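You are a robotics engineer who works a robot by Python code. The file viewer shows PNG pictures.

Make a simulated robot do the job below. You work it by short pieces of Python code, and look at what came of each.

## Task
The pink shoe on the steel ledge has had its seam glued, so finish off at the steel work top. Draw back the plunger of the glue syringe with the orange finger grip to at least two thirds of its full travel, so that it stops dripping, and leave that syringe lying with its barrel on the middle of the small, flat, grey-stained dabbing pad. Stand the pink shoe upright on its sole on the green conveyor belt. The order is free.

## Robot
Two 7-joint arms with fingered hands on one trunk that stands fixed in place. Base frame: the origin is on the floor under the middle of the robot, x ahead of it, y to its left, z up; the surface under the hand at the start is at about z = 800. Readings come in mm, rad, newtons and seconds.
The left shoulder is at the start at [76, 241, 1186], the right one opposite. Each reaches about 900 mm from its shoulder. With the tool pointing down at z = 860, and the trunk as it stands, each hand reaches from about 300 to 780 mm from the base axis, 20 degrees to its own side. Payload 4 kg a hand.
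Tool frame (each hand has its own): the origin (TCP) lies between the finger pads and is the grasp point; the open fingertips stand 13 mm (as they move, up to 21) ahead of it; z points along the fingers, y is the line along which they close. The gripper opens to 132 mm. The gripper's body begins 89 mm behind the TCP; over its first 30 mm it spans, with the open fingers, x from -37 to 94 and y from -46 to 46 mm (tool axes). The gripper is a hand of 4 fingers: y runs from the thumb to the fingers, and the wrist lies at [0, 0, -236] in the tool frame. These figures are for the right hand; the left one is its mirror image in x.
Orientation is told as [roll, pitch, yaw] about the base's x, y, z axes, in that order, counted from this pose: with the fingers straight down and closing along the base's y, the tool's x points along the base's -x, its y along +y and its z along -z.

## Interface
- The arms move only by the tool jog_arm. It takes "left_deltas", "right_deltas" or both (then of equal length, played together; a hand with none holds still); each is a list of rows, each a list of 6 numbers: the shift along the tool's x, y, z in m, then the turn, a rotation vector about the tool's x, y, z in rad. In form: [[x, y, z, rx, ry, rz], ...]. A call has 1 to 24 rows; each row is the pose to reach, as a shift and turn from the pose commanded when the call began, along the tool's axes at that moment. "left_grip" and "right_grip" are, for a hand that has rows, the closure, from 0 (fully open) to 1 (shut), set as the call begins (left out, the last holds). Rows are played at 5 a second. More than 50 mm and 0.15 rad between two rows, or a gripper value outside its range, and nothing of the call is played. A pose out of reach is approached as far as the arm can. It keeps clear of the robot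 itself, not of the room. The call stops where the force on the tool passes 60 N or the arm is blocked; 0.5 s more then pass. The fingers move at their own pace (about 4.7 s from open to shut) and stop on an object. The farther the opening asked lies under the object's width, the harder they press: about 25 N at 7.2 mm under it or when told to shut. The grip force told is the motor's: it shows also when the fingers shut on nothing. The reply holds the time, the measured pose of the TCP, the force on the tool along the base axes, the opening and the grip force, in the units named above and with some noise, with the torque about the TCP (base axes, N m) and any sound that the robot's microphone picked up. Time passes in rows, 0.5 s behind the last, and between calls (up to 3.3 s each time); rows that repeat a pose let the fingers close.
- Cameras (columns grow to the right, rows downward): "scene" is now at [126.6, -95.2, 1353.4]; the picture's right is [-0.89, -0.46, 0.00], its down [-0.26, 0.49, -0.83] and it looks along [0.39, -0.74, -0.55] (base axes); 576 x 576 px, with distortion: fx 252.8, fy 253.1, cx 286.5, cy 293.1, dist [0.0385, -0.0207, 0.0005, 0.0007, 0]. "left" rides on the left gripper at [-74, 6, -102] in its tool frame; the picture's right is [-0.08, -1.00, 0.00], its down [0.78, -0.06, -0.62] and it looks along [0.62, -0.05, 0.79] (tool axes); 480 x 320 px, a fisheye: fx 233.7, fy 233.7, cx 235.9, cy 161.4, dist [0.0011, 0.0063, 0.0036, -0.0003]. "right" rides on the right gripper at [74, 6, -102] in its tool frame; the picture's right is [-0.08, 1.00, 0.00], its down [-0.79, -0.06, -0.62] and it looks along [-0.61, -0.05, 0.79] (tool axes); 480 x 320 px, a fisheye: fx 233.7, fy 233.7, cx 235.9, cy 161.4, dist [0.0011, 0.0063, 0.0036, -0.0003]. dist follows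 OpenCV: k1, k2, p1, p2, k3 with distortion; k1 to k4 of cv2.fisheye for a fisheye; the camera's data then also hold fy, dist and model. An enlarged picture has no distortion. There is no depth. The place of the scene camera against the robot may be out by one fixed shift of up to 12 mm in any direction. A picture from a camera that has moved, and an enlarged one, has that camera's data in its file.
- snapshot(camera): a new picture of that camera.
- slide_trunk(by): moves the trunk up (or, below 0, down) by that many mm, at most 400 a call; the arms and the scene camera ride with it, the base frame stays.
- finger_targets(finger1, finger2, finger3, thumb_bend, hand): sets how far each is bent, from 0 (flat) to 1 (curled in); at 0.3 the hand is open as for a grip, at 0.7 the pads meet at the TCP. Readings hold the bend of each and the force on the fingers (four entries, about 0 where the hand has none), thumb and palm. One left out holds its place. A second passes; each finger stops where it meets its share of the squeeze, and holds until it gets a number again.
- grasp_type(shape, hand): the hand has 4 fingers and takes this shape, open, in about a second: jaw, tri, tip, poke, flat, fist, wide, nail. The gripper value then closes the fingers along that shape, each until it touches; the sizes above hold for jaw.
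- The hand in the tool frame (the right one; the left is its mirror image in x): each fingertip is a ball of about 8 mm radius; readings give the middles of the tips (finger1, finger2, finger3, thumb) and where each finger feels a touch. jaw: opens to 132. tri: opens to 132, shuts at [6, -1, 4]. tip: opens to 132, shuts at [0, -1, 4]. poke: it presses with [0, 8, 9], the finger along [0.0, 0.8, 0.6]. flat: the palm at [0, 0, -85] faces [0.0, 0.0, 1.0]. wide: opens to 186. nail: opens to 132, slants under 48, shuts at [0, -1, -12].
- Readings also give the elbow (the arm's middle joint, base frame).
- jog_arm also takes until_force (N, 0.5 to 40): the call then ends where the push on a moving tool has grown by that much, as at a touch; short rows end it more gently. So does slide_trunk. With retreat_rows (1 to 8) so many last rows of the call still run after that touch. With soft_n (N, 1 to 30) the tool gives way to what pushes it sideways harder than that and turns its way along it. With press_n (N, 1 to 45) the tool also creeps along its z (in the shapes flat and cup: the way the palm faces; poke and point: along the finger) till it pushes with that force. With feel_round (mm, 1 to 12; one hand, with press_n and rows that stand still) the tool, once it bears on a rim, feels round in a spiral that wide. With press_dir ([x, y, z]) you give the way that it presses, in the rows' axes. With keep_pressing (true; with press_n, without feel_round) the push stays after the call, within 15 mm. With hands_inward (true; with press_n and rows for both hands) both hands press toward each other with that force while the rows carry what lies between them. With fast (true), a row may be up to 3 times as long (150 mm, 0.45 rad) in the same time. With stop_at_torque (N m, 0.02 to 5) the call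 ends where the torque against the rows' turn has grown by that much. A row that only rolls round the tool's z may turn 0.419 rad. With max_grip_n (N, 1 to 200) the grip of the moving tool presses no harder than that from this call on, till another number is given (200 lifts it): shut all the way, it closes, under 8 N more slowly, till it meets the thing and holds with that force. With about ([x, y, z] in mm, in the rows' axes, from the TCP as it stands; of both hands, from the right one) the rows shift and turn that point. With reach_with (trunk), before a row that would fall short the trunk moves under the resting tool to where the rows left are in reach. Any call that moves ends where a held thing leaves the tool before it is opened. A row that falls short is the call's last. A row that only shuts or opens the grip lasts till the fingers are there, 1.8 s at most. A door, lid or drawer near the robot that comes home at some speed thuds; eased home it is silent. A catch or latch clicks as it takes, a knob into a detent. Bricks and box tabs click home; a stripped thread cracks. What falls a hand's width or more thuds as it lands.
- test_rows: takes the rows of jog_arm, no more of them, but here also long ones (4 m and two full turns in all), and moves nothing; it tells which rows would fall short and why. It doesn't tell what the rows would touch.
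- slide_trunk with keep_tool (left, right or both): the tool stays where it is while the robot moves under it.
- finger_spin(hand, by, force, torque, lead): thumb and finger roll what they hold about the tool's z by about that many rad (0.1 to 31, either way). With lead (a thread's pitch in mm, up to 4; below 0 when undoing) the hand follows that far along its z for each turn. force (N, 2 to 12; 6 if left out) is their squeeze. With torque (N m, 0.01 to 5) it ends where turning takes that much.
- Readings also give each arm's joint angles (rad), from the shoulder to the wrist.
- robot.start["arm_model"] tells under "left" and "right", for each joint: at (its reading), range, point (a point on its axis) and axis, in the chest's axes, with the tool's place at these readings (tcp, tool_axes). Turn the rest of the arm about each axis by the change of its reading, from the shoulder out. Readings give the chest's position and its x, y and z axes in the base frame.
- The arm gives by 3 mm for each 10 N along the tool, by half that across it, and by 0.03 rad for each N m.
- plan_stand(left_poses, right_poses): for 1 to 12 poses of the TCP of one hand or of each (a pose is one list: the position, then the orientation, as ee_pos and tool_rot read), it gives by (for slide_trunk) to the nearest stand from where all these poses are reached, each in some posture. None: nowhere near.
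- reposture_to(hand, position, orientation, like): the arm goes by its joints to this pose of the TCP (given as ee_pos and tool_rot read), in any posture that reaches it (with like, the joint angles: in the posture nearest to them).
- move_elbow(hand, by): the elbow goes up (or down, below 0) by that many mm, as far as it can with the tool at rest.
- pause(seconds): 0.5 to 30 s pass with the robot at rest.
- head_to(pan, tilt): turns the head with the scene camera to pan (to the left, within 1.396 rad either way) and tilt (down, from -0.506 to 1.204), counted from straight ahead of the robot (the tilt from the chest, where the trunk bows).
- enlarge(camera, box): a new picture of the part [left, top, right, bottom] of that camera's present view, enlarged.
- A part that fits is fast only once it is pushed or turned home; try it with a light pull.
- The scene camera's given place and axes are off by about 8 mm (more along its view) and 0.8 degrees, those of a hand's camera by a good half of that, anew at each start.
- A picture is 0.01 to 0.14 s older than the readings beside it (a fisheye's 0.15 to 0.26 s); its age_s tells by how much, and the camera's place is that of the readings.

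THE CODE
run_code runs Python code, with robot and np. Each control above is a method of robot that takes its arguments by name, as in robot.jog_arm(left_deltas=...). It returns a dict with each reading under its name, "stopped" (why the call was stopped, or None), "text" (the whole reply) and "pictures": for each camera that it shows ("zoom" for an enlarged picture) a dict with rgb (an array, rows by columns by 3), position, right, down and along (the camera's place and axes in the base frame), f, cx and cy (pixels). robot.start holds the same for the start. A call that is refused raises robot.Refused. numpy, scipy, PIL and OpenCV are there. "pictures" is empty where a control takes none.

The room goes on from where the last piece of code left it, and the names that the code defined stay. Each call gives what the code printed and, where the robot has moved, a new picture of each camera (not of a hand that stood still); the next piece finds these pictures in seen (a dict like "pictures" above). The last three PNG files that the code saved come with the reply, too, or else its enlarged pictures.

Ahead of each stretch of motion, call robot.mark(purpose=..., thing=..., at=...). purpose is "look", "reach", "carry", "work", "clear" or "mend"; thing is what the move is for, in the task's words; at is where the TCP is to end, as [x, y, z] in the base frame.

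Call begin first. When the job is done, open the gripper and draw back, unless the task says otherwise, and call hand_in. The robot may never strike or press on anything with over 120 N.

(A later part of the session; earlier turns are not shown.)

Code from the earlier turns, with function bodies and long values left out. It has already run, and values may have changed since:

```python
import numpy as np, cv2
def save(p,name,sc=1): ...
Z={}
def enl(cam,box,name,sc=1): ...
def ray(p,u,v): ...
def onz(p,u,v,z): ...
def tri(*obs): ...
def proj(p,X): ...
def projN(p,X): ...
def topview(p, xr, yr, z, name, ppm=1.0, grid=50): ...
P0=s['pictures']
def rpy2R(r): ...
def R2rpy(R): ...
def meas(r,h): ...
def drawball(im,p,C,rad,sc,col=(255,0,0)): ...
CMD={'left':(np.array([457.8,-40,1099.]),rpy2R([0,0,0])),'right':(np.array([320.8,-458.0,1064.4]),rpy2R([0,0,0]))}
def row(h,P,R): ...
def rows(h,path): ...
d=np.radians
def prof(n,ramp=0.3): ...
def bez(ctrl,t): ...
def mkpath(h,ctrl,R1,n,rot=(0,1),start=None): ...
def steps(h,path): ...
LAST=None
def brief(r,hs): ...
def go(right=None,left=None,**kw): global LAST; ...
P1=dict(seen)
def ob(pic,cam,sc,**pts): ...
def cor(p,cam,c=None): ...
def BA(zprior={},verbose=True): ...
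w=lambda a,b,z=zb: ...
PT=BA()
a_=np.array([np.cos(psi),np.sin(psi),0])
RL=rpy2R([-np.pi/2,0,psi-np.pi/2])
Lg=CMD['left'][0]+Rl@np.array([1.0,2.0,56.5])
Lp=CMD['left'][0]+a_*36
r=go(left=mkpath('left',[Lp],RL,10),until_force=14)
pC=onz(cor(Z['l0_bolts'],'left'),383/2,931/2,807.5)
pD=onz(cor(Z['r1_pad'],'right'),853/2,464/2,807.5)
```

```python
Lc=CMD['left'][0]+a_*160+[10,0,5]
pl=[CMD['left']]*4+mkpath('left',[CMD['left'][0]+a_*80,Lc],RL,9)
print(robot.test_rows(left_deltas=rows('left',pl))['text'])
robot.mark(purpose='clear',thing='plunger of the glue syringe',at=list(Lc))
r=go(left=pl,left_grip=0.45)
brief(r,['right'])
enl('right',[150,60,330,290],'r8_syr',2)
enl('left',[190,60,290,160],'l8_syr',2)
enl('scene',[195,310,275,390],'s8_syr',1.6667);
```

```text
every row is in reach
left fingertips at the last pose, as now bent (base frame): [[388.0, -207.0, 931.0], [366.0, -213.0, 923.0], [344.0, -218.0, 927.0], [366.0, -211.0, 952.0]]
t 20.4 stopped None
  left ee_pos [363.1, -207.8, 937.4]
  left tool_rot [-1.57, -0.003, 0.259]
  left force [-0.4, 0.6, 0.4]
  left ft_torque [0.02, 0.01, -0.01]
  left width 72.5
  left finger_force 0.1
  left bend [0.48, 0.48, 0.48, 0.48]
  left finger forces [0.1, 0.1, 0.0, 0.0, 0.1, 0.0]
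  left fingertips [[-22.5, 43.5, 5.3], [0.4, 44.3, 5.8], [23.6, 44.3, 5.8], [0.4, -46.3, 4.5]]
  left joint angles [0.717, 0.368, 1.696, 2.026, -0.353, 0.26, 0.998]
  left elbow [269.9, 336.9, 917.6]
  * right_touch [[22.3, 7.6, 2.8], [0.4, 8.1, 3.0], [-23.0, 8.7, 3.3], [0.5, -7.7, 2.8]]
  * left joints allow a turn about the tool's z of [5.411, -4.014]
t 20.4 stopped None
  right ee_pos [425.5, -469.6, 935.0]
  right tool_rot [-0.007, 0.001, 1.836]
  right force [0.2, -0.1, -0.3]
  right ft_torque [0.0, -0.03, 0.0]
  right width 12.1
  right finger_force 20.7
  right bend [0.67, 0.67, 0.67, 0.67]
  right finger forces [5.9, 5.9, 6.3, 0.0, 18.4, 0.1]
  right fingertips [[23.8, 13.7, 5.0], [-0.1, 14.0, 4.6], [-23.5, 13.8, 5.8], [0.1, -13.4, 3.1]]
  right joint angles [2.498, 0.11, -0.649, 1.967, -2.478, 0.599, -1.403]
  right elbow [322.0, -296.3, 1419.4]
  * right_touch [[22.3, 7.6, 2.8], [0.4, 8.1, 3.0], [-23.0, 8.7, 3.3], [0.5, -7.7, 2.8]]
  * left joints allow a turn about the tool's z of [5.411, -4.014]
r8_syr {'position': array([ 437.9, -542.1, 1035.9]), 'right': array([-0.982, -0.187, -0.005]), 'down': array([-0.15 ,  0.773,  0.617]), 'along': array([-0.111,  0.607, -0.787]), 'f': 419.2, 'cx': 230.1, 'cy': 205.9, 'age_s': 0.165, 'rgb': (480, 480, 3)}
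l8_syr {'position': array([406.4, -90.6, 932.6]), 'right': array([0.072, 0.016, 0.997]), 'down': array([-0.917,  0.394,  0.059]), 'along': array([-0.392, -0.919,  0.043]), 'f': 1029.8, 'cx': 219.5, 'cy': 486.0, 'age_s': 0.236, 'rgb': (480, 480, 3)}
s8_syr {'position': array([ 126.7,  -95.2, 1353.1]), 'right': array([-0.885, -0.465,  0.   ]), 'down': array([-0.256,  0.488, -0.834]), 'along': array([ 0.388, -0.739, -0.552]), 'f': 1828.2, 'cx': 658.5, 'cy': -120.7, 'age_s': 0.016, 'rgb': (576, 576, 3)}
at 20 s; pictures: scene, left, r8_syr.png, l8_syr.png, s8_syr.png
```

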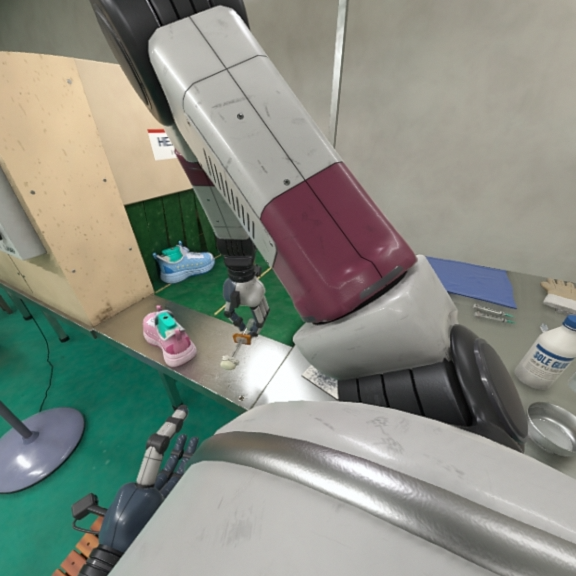

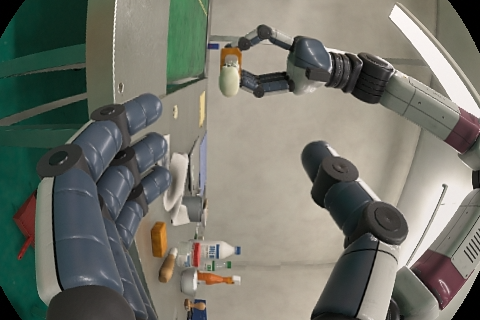

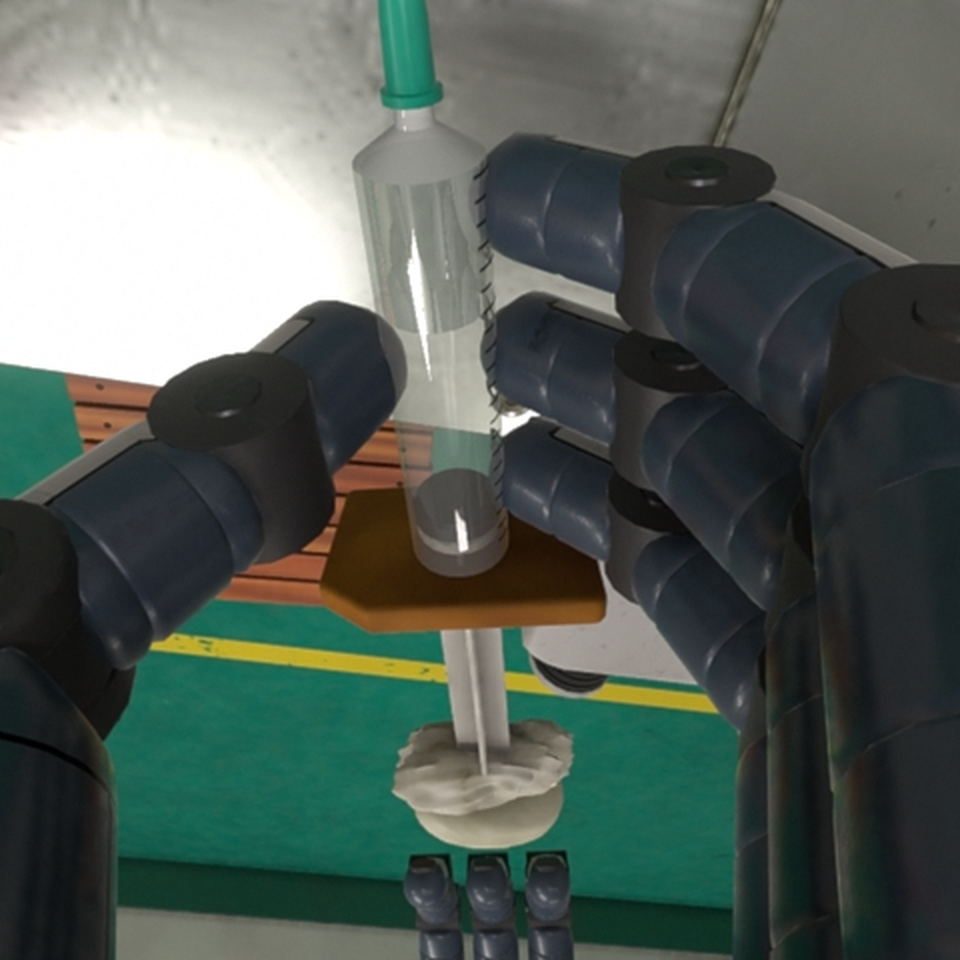

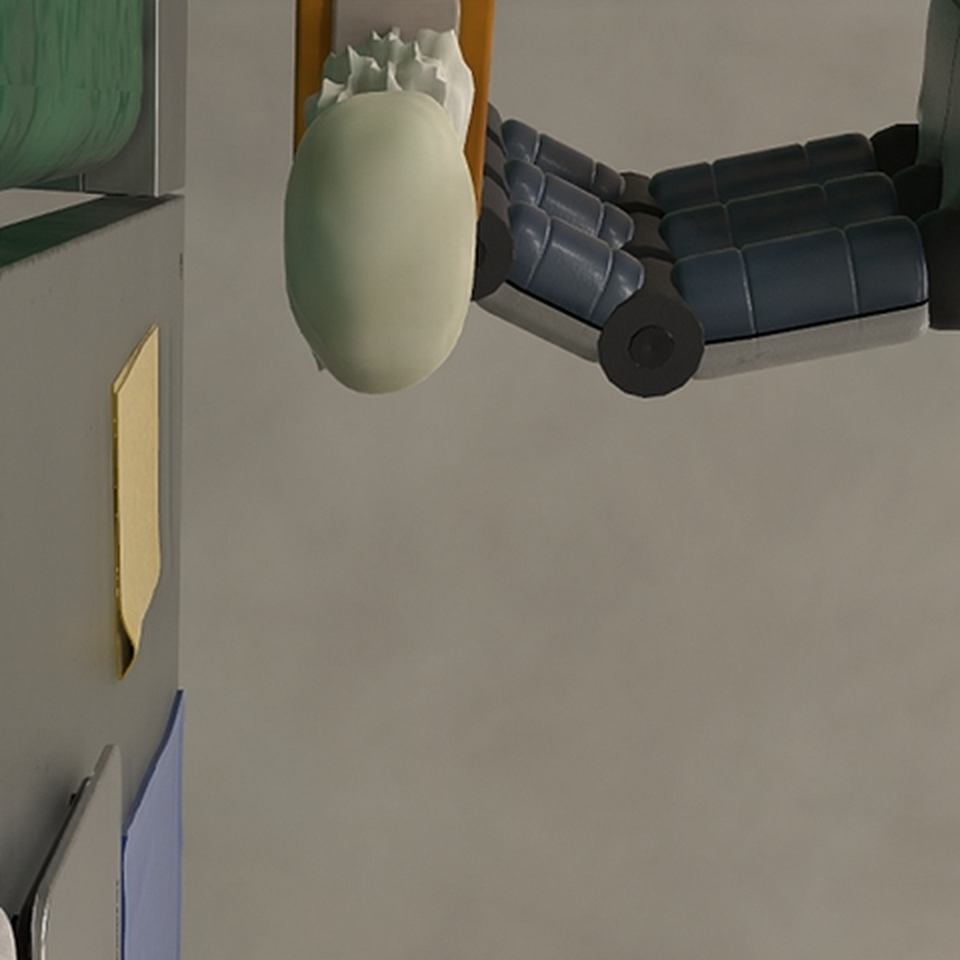

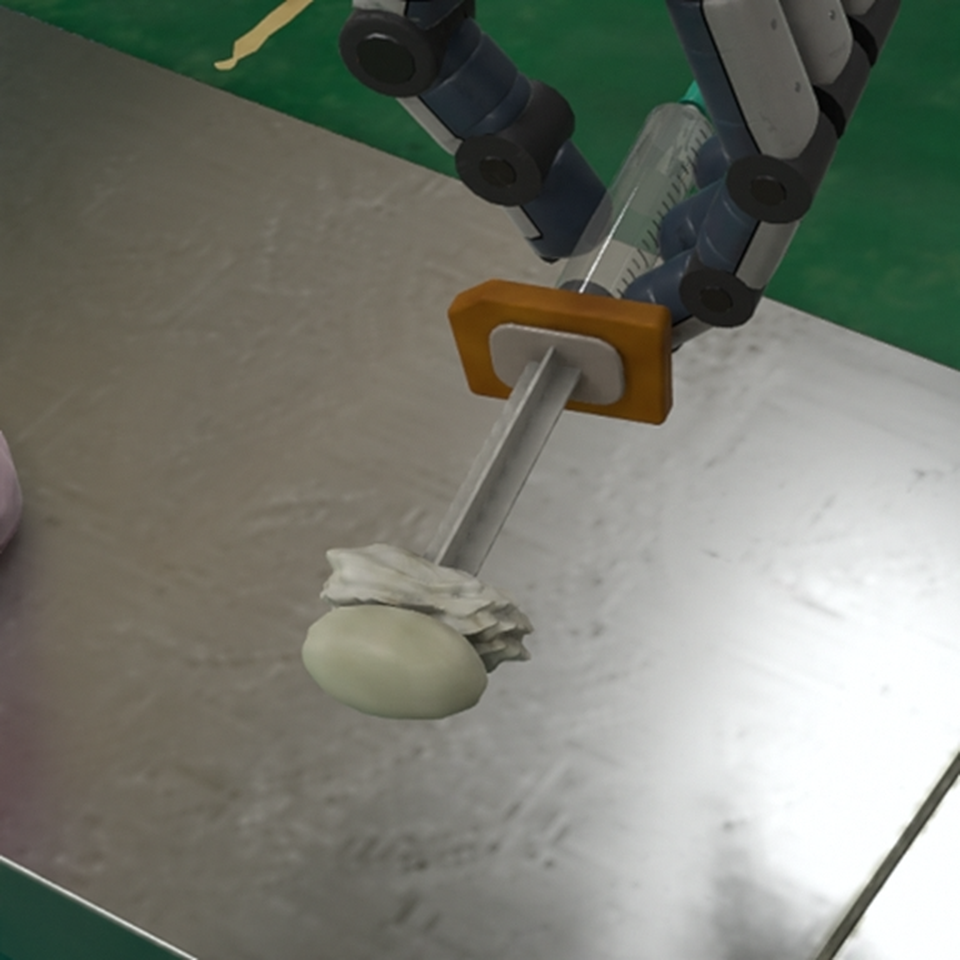

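```python
Rp=rpy2R([0,d(4.5),d(-12)])
tgt=np.array([215.6,-525.2,845])
pr=mkpath('right',[[250,-520,935],tgt+[0,0,45],tgt],Rp,19)
t=robot.test_rows(right_deltas=rows('right',pr))['text'];print(steps('right',pr),t)
if 'every row is in reach' in t:
    robot.mark(purpose='carry',thing='glue syringe to the dabbing pad',at=list(tgt))
    r=go(right=pr);P9=dict(r['pictures'])
    enl('right',[110,10,370,270],'r9',2)
    enl('left',[135,105,235,205],'l9',2)
    enl('scene',[280,335,360,415],'s9',1.6667)
```

```text
(np.float64(17.4), 0.138) every row is in reach
right fingertips at the last pose, as now bent (base frame): [[196.0, -506.0, 841.0], [219.0, -511.0, 840.0], [241.0, -516.0, 838.0], [213.0, -538.0, 842.0]]
t 24.5 stopped None
  right ee_pos [216.6, -524.3, 844.6]
  right tool_rot [0.001, 0.078, -0.208]
  right force [0.6, -0.1, -0.2]
  right ft_torque [-0.03, 0.02, 0.01]
  right width 12.1
  right finger_force 19.9
  right bend [0.67, 0.67, 0.67, 0.67]
  right finger forces [6.0, 5.9, 6.3, 0.0, 18.6, 0.0]
  right fingertips [[23.8, 13.7, 5.0], [-0.1, 14.0, 4.6], [-23.1, 12.6, 5.4], [0.1, -13.4, 3.1]]
  right joint angles [2.327, 0.417, -0.92, 2.234, -1.768, 0.461, -0.492]
  right elbow [327.9, -401.8, 1357.8]
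  * right_touch [[22.8, 7.8, 2.5], [-0.3, 8.4, 3.4], [-23.2, 8.2, 3.0], [0.0, -7.9, 2.9]]
  * right joints allow a turn about the tool's z of [3.491, -3.316]
r9 {'position': array([ 154.1, -504. ,  953.3]), 'right': array([ 0.28 ,  0.96 , -0.006]), 'down': array([ 0.802, -0.231,  0.551]), 'along': array([ 0.528, -0.159, -0.834]), 'f': 323.9, 'cx': 230.1, 'cy': 288.4, 'age_s': 0.155, 'rgb': (480, 480, 3)}
l9 {'position': array([407.9, -89.4, 932.3]), 'right': array([0.07 , 0.018, 0.997]), 'down': array([-0.917,  0.396,  0.057]), 'along': array([-0.394, -0.918,  0.044]), 'f': 1028.6, 'cx': 483.7, 'cy': 271.6, 'age_s': 0.226, 'rgb': (480, 480, 3)}
s9 {'position': array([ 126.3,  -95.2, 1353.9]), 'right': array([-0.885, -0.465,  0.   ]), 'down': array([-0.256,  0.488, -0.834]), 'along': array([ 0.388, -0.739, -0.552]), 'f': 1828.2, 'cx': 47.2, 'cy': -299.1, 'age_s': 0.04, 'rgb': (576, 576, 3)}
at 25 s; pictures: scene, right, r9.png, l9.png, s9.png
```

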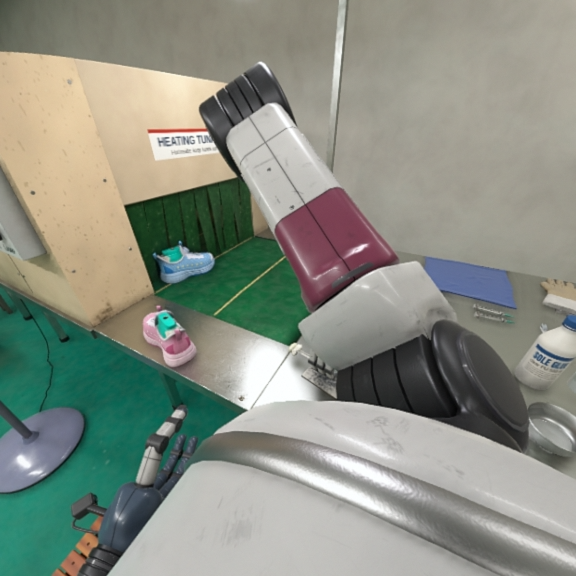

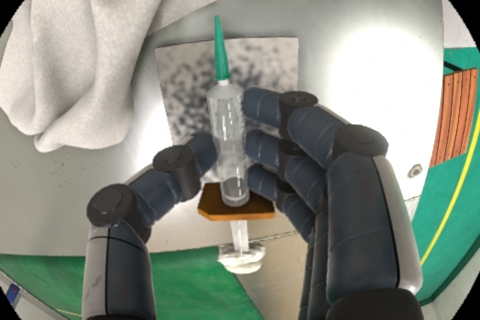

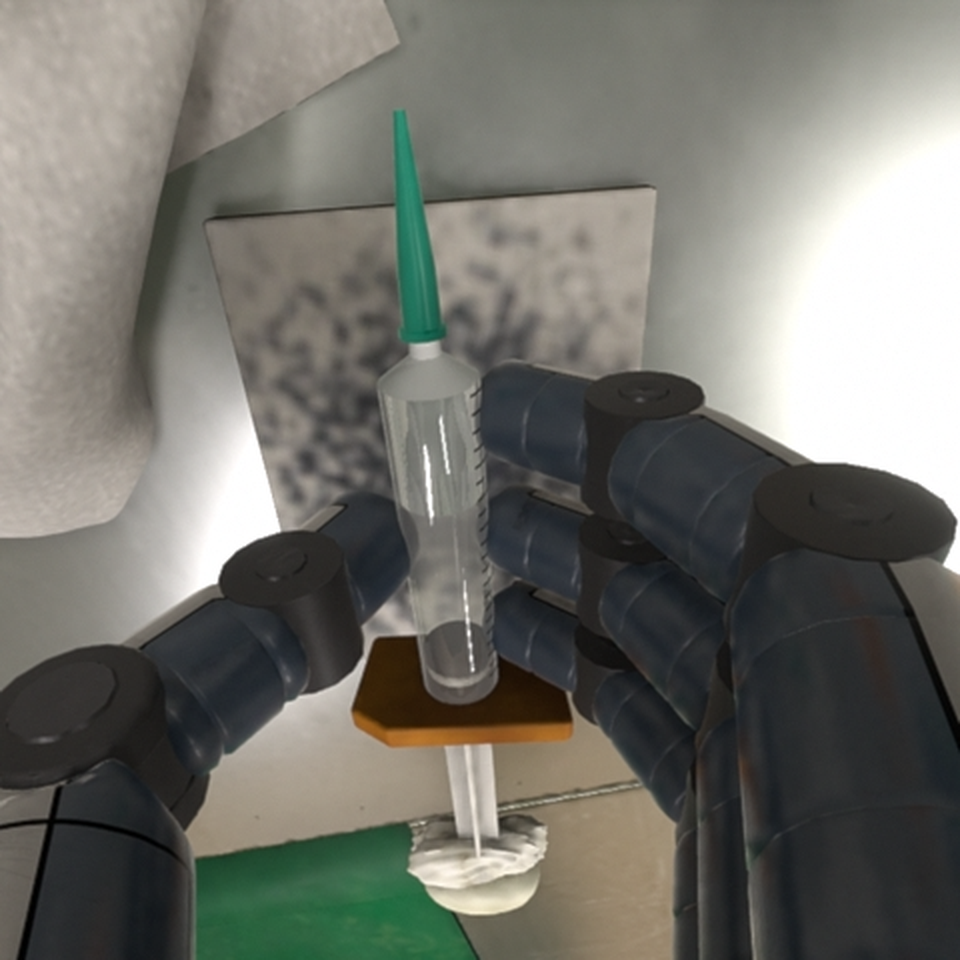

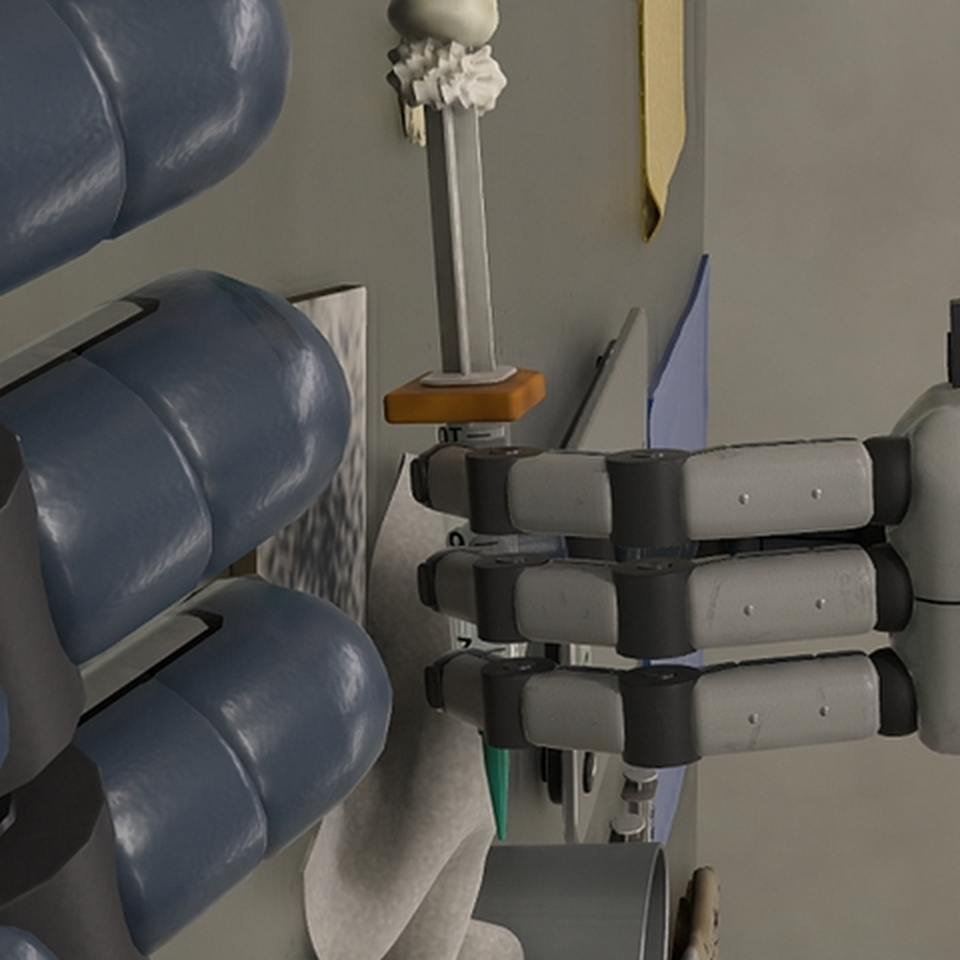

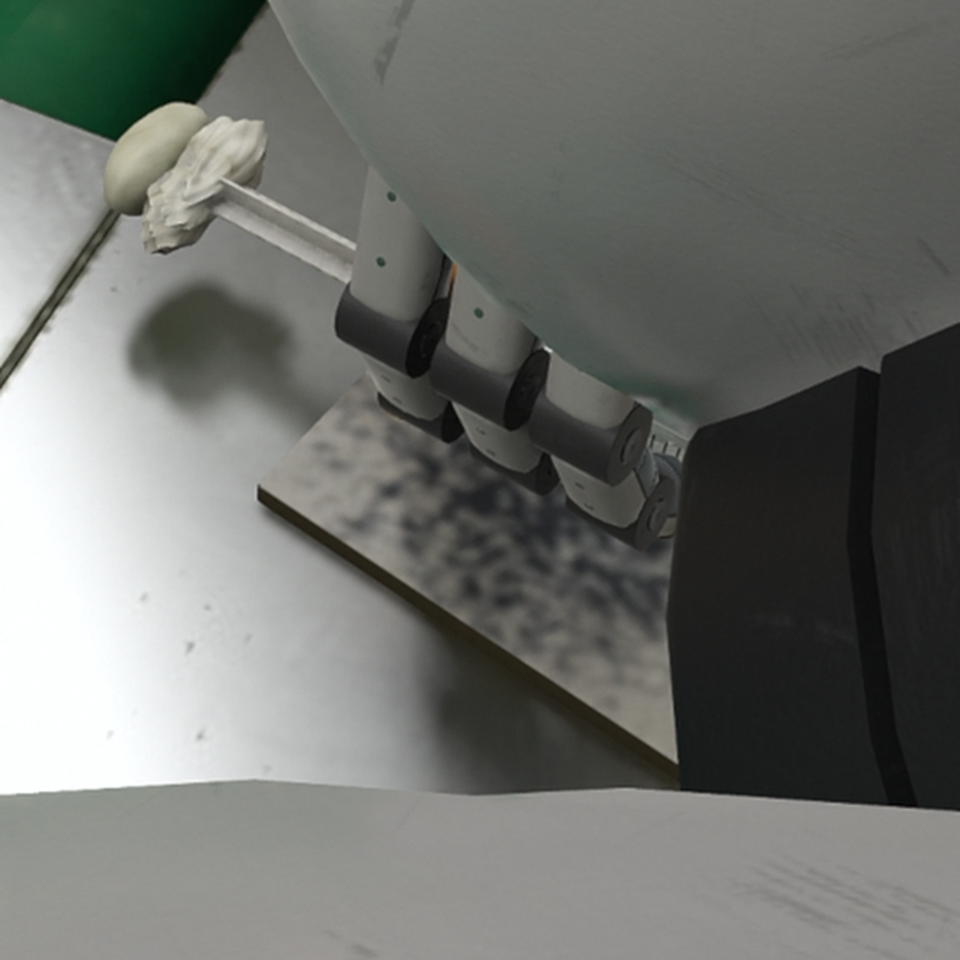

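```python
p=cor(Z['r9'],'right')
C_=onz(p,205/2,221/2,807.3);D_=onz(p,656/2,187/2,807.3)
e=(D_-C_);print(C_,D_,np.linalg.norm(e),np.degrees(np.arctan2(e[1],e[0])))
e/=np.linalg.norm(e);n_=np.array([e[1],-e[0],0])
PADC=(C_+D_)/2+n_*54.5
Pr,Rr=meas(LAST,'right');bc=Pr+Rr@[-4.5,0,0.5]
print('pad centre',PADC,'barrel centre',bc)
dl=PADC-bc;dl[2]=0
if np.linalg.norm(dl)<8:
    tgt=CMD['right'][0]+dl;tgt[2]=824
    robot.mark(purpose='carry',thing='glue syringe onto the dabbing pad',at=list(tgt))
    P_=CMD['right'][0]
    zs=[843,839,835,832,830,828.5,827.3,826.2,825.1,824]
    pr=[(np.r_[(P_+dl*min(1,(i+1)/3))[:2],z],Rp) for i,z in enumerate(zs)]
    r=go(right=pr,until_force=2.0)
    enl('right',[110,10,370,270],'r10',2)
    enl('left',[135,100,235,200],'l10',2)
    enl('scene',[280,335,360,415],'s10',1.6667)
```

```text
[ 156.298 -554.333  807.3  ] [ 174.91  -470.609  807.3  ] 85.76683769238504 77.46683637052276
pad centre [ 218.806 -524.298  807.3  ] barrel centre [ 220.952 -525.218  843.751]
t 27.1 stopped stopped in row 10 (right hand): the force on the tool changed by as much as was asked; the commanded pose now lies on the row's line, as far along as the tool got
  right ee_pos [213.3, -523.7, 827.2]
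  right tool_rot [0.001, 0.077, -0.207]
  right force [0.0, 0.2, 1.0]
  right ft_torque [-0.04, -0.04, -0.04]
  right width 12.3
  right finger_force 19.6
  right bend [0.67, 0.67, 0.67, 0.67]
  right finger forces [6.6, 5.8, 6.4, 0.0, 18.6, 0.0]
  right fingertips [[22.9, 14.4, 4.6], [-0.1, 14.0, 4.6], [-23.1, 12.6, 5.4], [0.1, -13.4, 3.1]]
  right joint angles [2.311, 0.475, -0.876, 2.218, -1.691, 0.41, -0.574]
  right elbow [319.0, -418.0, 1344.5]
  * right_touch [[23.3, 7.6, 2.9], [-0.5, 7.1, 2.8], [-22.8, 8.0, 3.3], [0.2, -7.8, 2.9]]
  * right joints allow a turn about the tool's z of [3.491, -3.316]
  * stopped in row 10 (right hand) the force on the tool changed by as much as was asked; the commanded pose now lies on the row's line, as far along as the tool got
r10 {'position': array([ 150.8, -505. ,  934.3]), 'right': array([ 0.28 ,  0.96 , -0.005]), 'down': array([ 0.799, -0.23 ,  0.555]), 'along': array([ 0.532, -0.159, -0.832]), 'f': 323.9, 'cx': 230.1, 'cy': 288.4, 'age_s': 0.166, 'rgb': (480, 480, 3)}
l10 {'position': array([407.8, -89.3, 932.2]), 'right': array([0.07 , 0.018, 0.997]), 'down': array([-0.917,  0.396,  0.057]), 'along': array([-0.394, -0.918,  0.044]), 'f': 1025.0, 'cx': 483.7, 'cy': 295.9, 'age_s': 0.237, 'rgb': (480, 480, 3)}
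s10 {'position': array([ 126.2,  -95.1, 1353.9]), 'right': array([-0.885, -0.465,  0.   ]), 'down': array([-0.256,  0.488, -0.834]), 'along': array([ 0.388, -0.739, -0.551]), 'f': 1828.2, 'cx': 47.2, 'cy': -299.1, 'age_s': 0.017, 'rgb': (576, 576, 3)}
at 27 s; pictures: scene, right, r10.png, l10.png, s10.png
```

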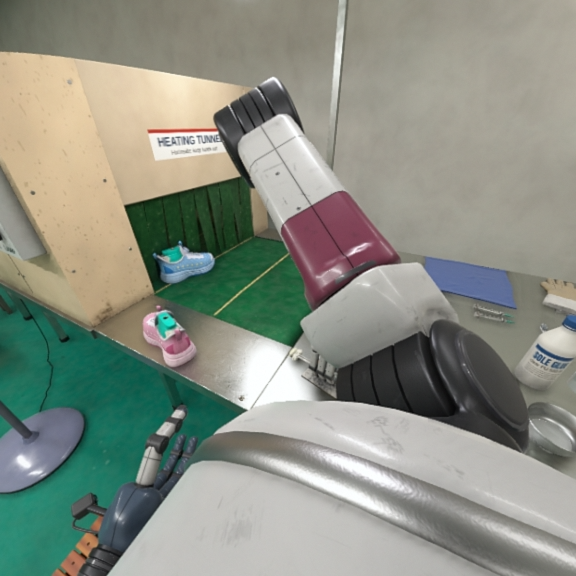

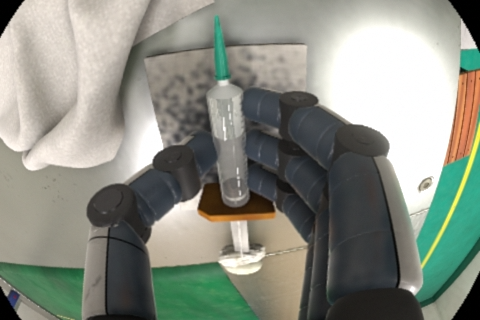

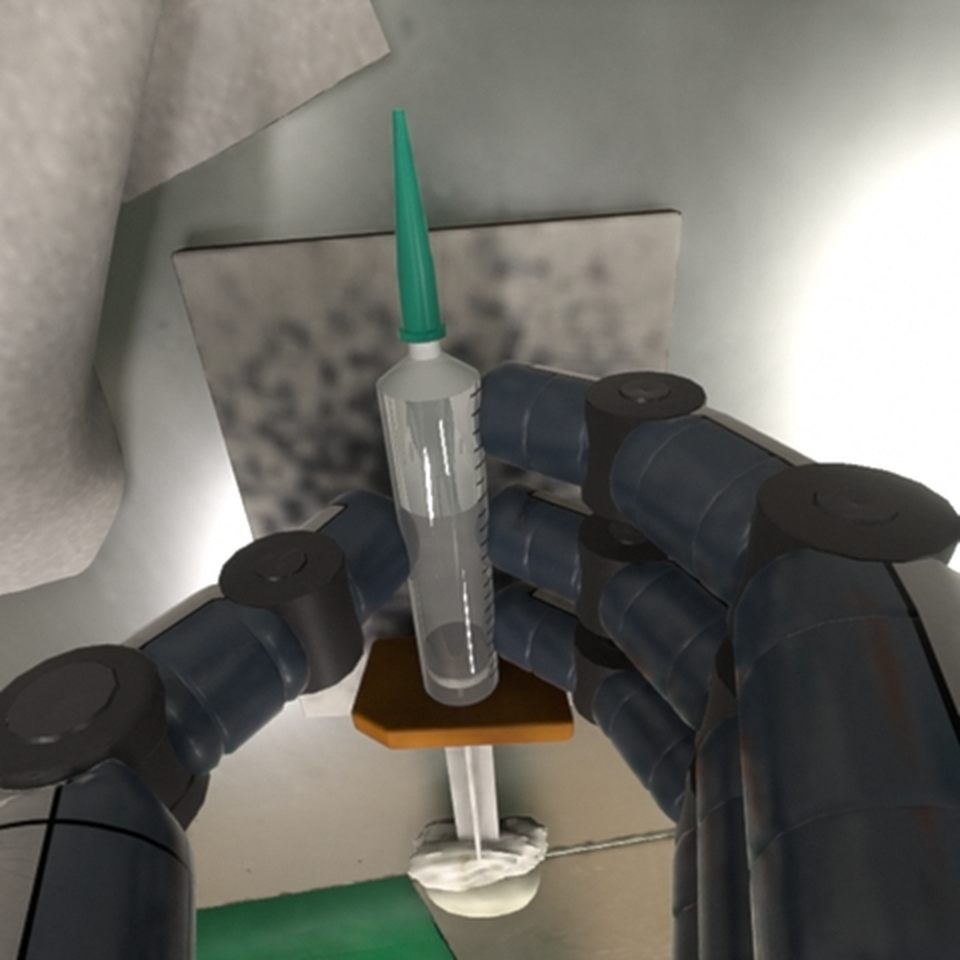

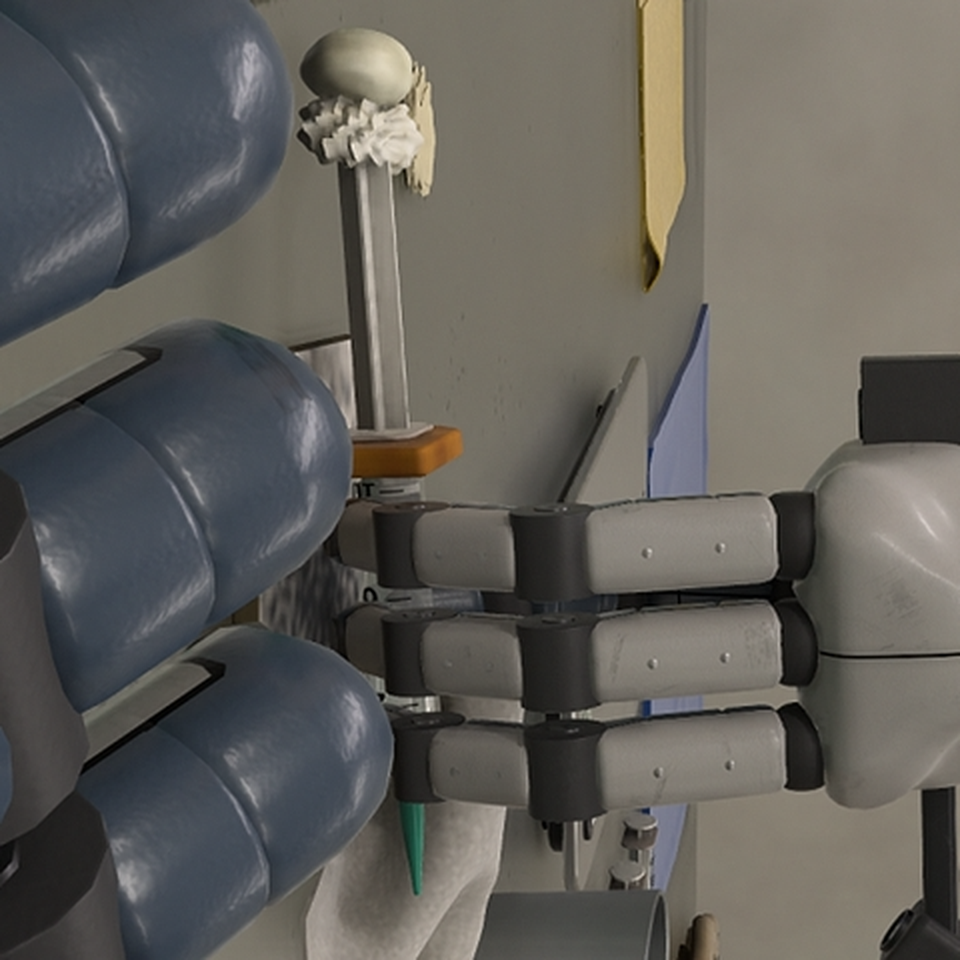

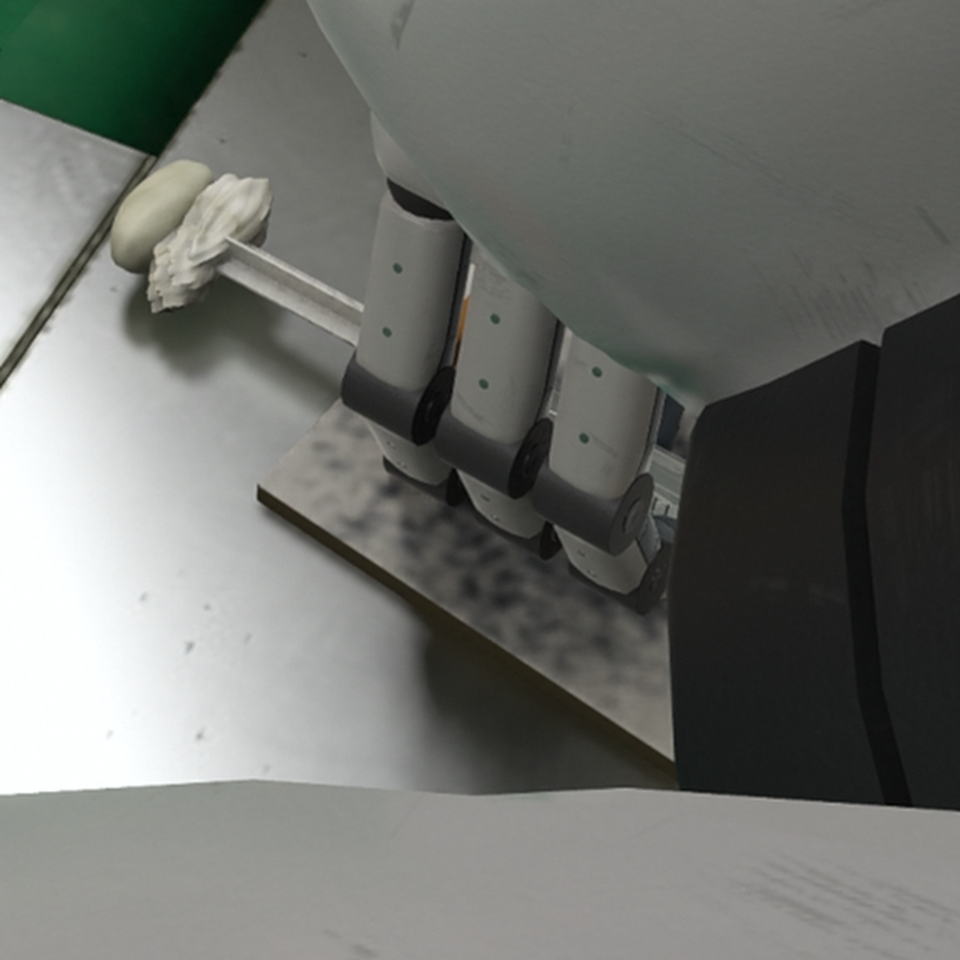

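```python
save(Z['r4_shoe'],'r4_shoe.png',2)
save(Z['r2_shoe'],'r2_shoe.png',2)
enl('scene',[110,110,330,380],'s_belt',1.6667);
```

```text
s_belt {'position': array([ 126.2,  -95.1, 1353.9]), 'right': array([-0.885, -0.465,  0.   ]), 'down': array([-0.256,  0.488, -0.834]), 'along': array([ 0.388, -0.739, -0.551]), 'f': 546.1, 'cx': 429.3, 'cy': 389.5, 'age_s': 0.017, 'rgb': (576, 576, 3)}
at 27 s; pictures: r4_shoe.png, r2_shoe.png, s_belt.png
```

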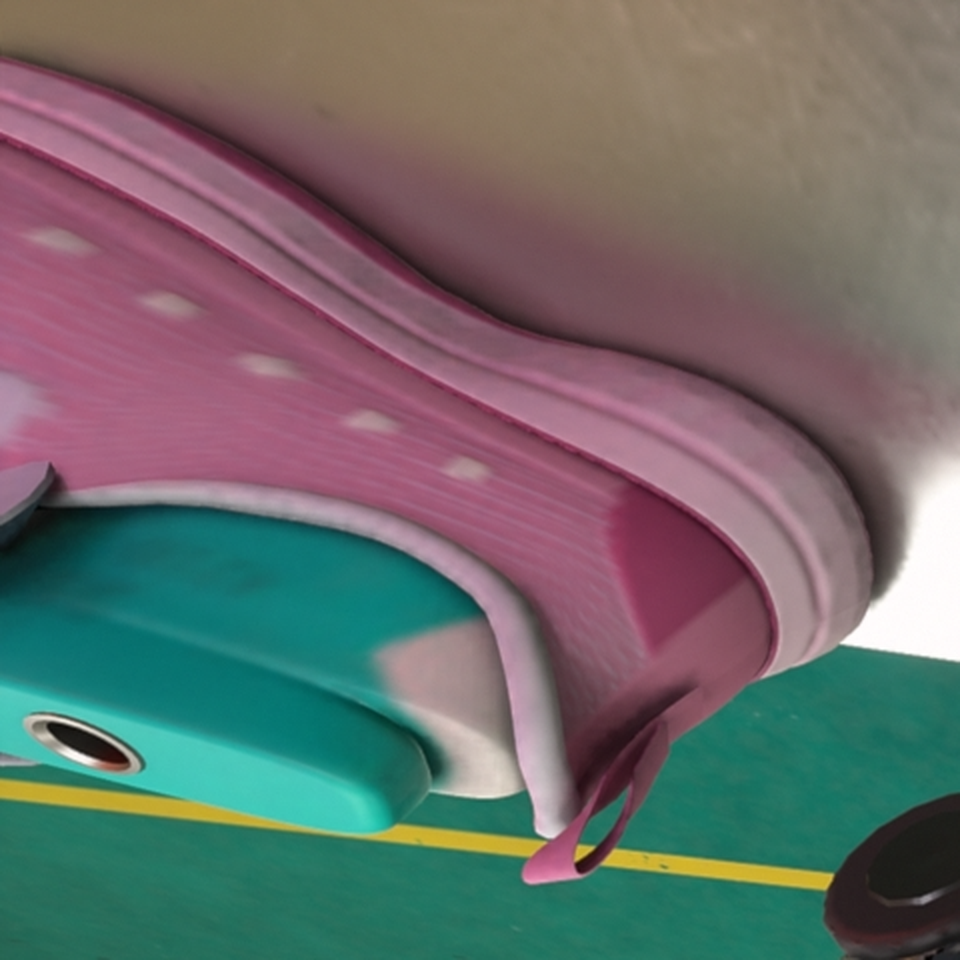

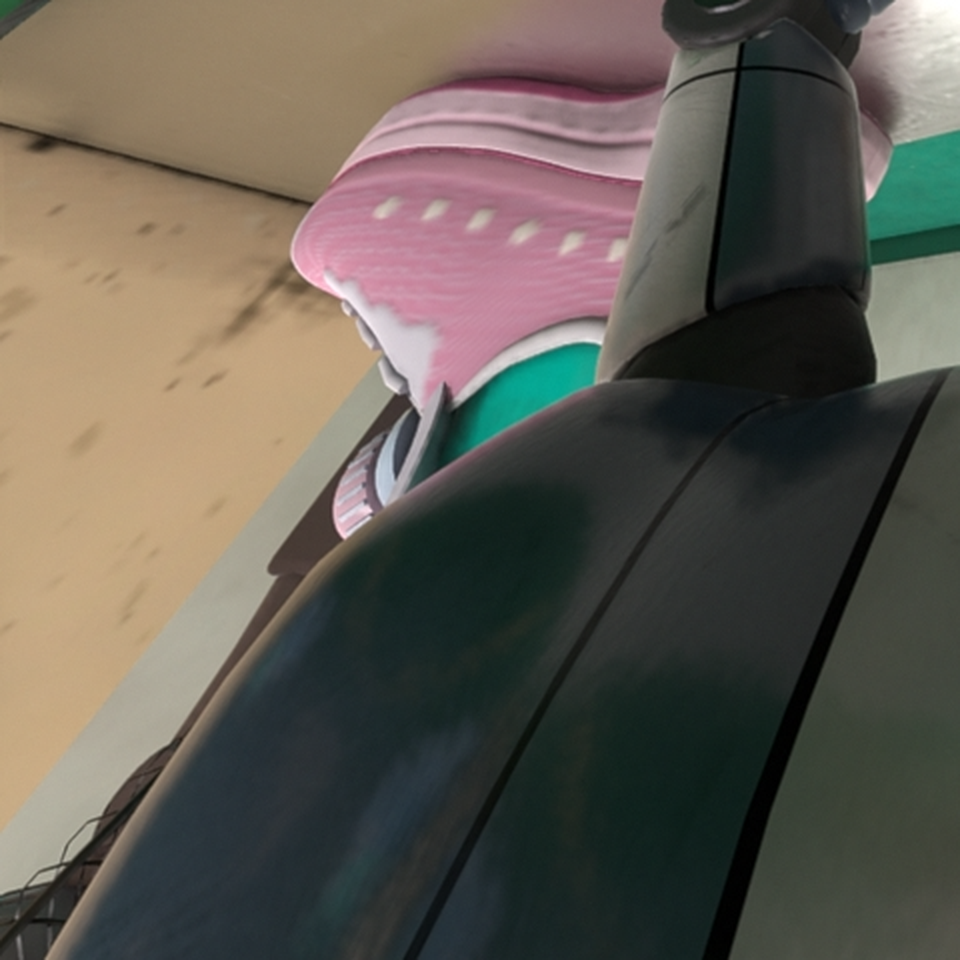

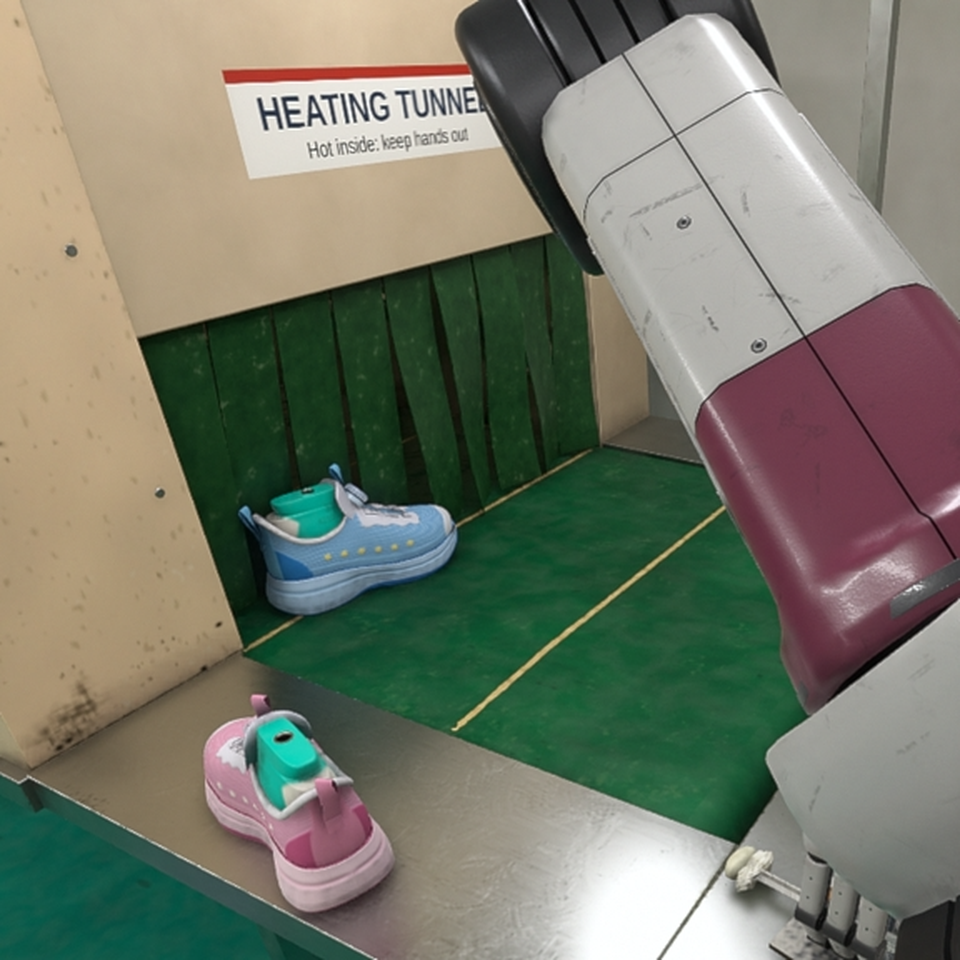

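```python
A=cor(Z['r_shoe'],'right');B=cor(Z['s_shoe'],'scene');C4=cor(Z['r4_shoe'],'right');C2=cor(Z['r2_shoe'],'right');C1=cor(Z['r1_shoe'],'right');SB=cor(Z['s_belt'],'scene')
F={}
F['hole']=tri((A,271,345),(B,256,162),(C4,85/2,743/2))
F['heelloop']=tri((A,336,260),(B,340,250),(C4,545/2,880/2))
F['tongueloop']=tri((A,252,433),(B,207,80),(C1,480/2,430/2))
for i,(a,b,c) in enumerate([((192,199),(467,468),(618,250)),((179,217),(371,421),(573,243)),((164,237),(271,365),(523,233)),((150,253),(168,304),(480,220)),((136,269),(60,241),(435,210))]):
    F['dot%d'%i]=tri((A,*a),(C4,b[0]/2,b[1]/2),(C2,c[0]/2,c[1]/2))
F['collarL']=tri((A,350,240),(B,252,322),(C4,550/2,830/2))
F['collarR']=tri((A,222,214),(B,392,250),(C4,520/2,620/2))
F['patchR']=tri((A,202,148),(C4,624/2,480/2))
F['lastback']=tri((A,303,275),(B,300,218),(C4,365/2,805/2))
u=F['tongueloop'][0]-F['heelloop'][0];u[2]=0;u/=np.linalg.norm(u);v=np.array([-u[1],u[0],0]);H=F['hole'][0]
print('axis',np.degrees(np.arctan2(u[1],u[0])))
sf=lambda X:np.round([(X-H)@u,(X-H)@v,X[2]],1)
for k_,(X,e) in F.items(): print(k_,X,e,sf(X))
print('belt line',tri((cor(P0['right'],'right'),476/2.5,520/2.5),(cor(Z['s1_syr'],'scene'),68/1.6667,206/1.6667),(cor(P1['right'],'right'),19,124)))
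# symmetric pairs: left dots seen by the scene camera
for i,q in enumerate([(231,345),(215,323),(198,305),(178,290),(152,276)]):
    print('dotL',i,sf(onz(B,*q,F['dot%d'%i][0][2])))
def onplane(p,uu,vv,X0,n):
    o,dd=ray(p,uu,vv);return o+dd*((X0-o)@n)/(dd@n)
print('toe',sf(onz(B,135,138,845)),sf(onz(B,135,138,835)),'heel',sf(onz(B,400,490,803)))
# blue shoe side view
k=1/1.6667
bh=onz(SB,308*k,490*k,H[2]-3);bt=onz(SB,333*k,465*k,F['tongueloop'][0][2]-3);bl=onz(SB,243*k,509*k,F['heelloop'][0][2]-3);print(bh,bt,bl)
enl('scene',[145,228,222,300],'s_blue',1.6667)
enl('scene',[130,295,210,375],'s_shoe2',1.6667);
```

```text
axis -18.193487003413274
hole [ 648.4 -407.1  931. ] [0.3, 0.4, 0.7] [  0.   0. 931.]
heelloop [ 581.7 -385.2  934.2] [1.2, 2.3, 1.2] [-70.2  -0.  934.2]
tongueloop [ 681.5 -418.   950.6] [1.5, 0.9, 0.8] [ 34.8  -0.  950.6]
dot0 [ 630.9 -436.2  865.3] [0.4, 0.9, 0.9] [ -7.5 -33.1 865.3]
dot1 [ 647.7 -442.7  862.9] [0.8, 0.9, 0.8] [ 10.5 -34.  862.9]
dot2 [ 665.9 -450.5  860. ] [0.1, 1.1, 1.1] [ 30.2 -35.8 860. ]
dot3 [ 684.  -458.1  855.9] [0.1, 1.1, 0.9] [ 49.7 -37.3 855.9]
dot4 [ 701.1 -466.2  852.9] [0.5, 1.3, 1.0] [ 68.5 -39.7 852.9]
collarL [ 612.1 -366.7  904.9] [4.6, 4.0, 3.6] [-47.1  27.  904.9]
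collarR [ 602.4 -421.7  896. ] [3.2, 1.7, 2.0] [-39.1 -28.2 896. ]
patchR [ 611.7 -430.   850.4] [0.1, 0.1] [-27.7 -33.2 850.4]
lastback [ 612.4 -394.7  926.1] [4.3, 0.7, 3.6] [-38.1   0.5 926.1]
belt line (array([ 676.3, -595.5,  795. ]), [0.7, 0.4, 0.4])
dotL 0 [-10.8  31.2 865.3]
dotL 1 [  8.3  30.3 862.9]
dotL 2 [ 26.8  30.5 860. ]
dotL 3 [ 46.3  32.  855.9]
dotL 4 [ 66.   35.8 852.9]
toe [176.7   5.  845. ] [191.9   2.4 835. ] heel [-61.3   2.1 803. ]
[1004.337 -746.692  928.   ] [ 996.637 -783.503  947.6  ] [1020.379 -670.059  931.2  ]
s_blue {'position': array([ 126.2,  -95.1, 1353.9]), 'right': array([-0.885, -0.465,  0.   ]), 'down': array([-0.256,  0.488, -0.834]), 'along': array([ 0.388, -0.739, -0.551]), 'f': 1916.9, 'cx': 1063.3, 'cy': 507.1, 'age_s': 0.017, 'rgb': (576, 576, 3)}
s_shoe2 {'position': array([ 126.2,  -95.1, 1353.9]), 'right': array([-0.885, -0.465,  0.   ]), 'down': array([-0.256,  0.488, -0.834]), 'along': array([ 0.388, -0.739, -0.551]), 'f': 1834.6, 'cx': 1125.8, 'cy': -13.5, 'age_s': 0.017, 'rgb': (576, 576, 3)}
at 27 s; pictures: s_blue.png, s_shoe2.png
```

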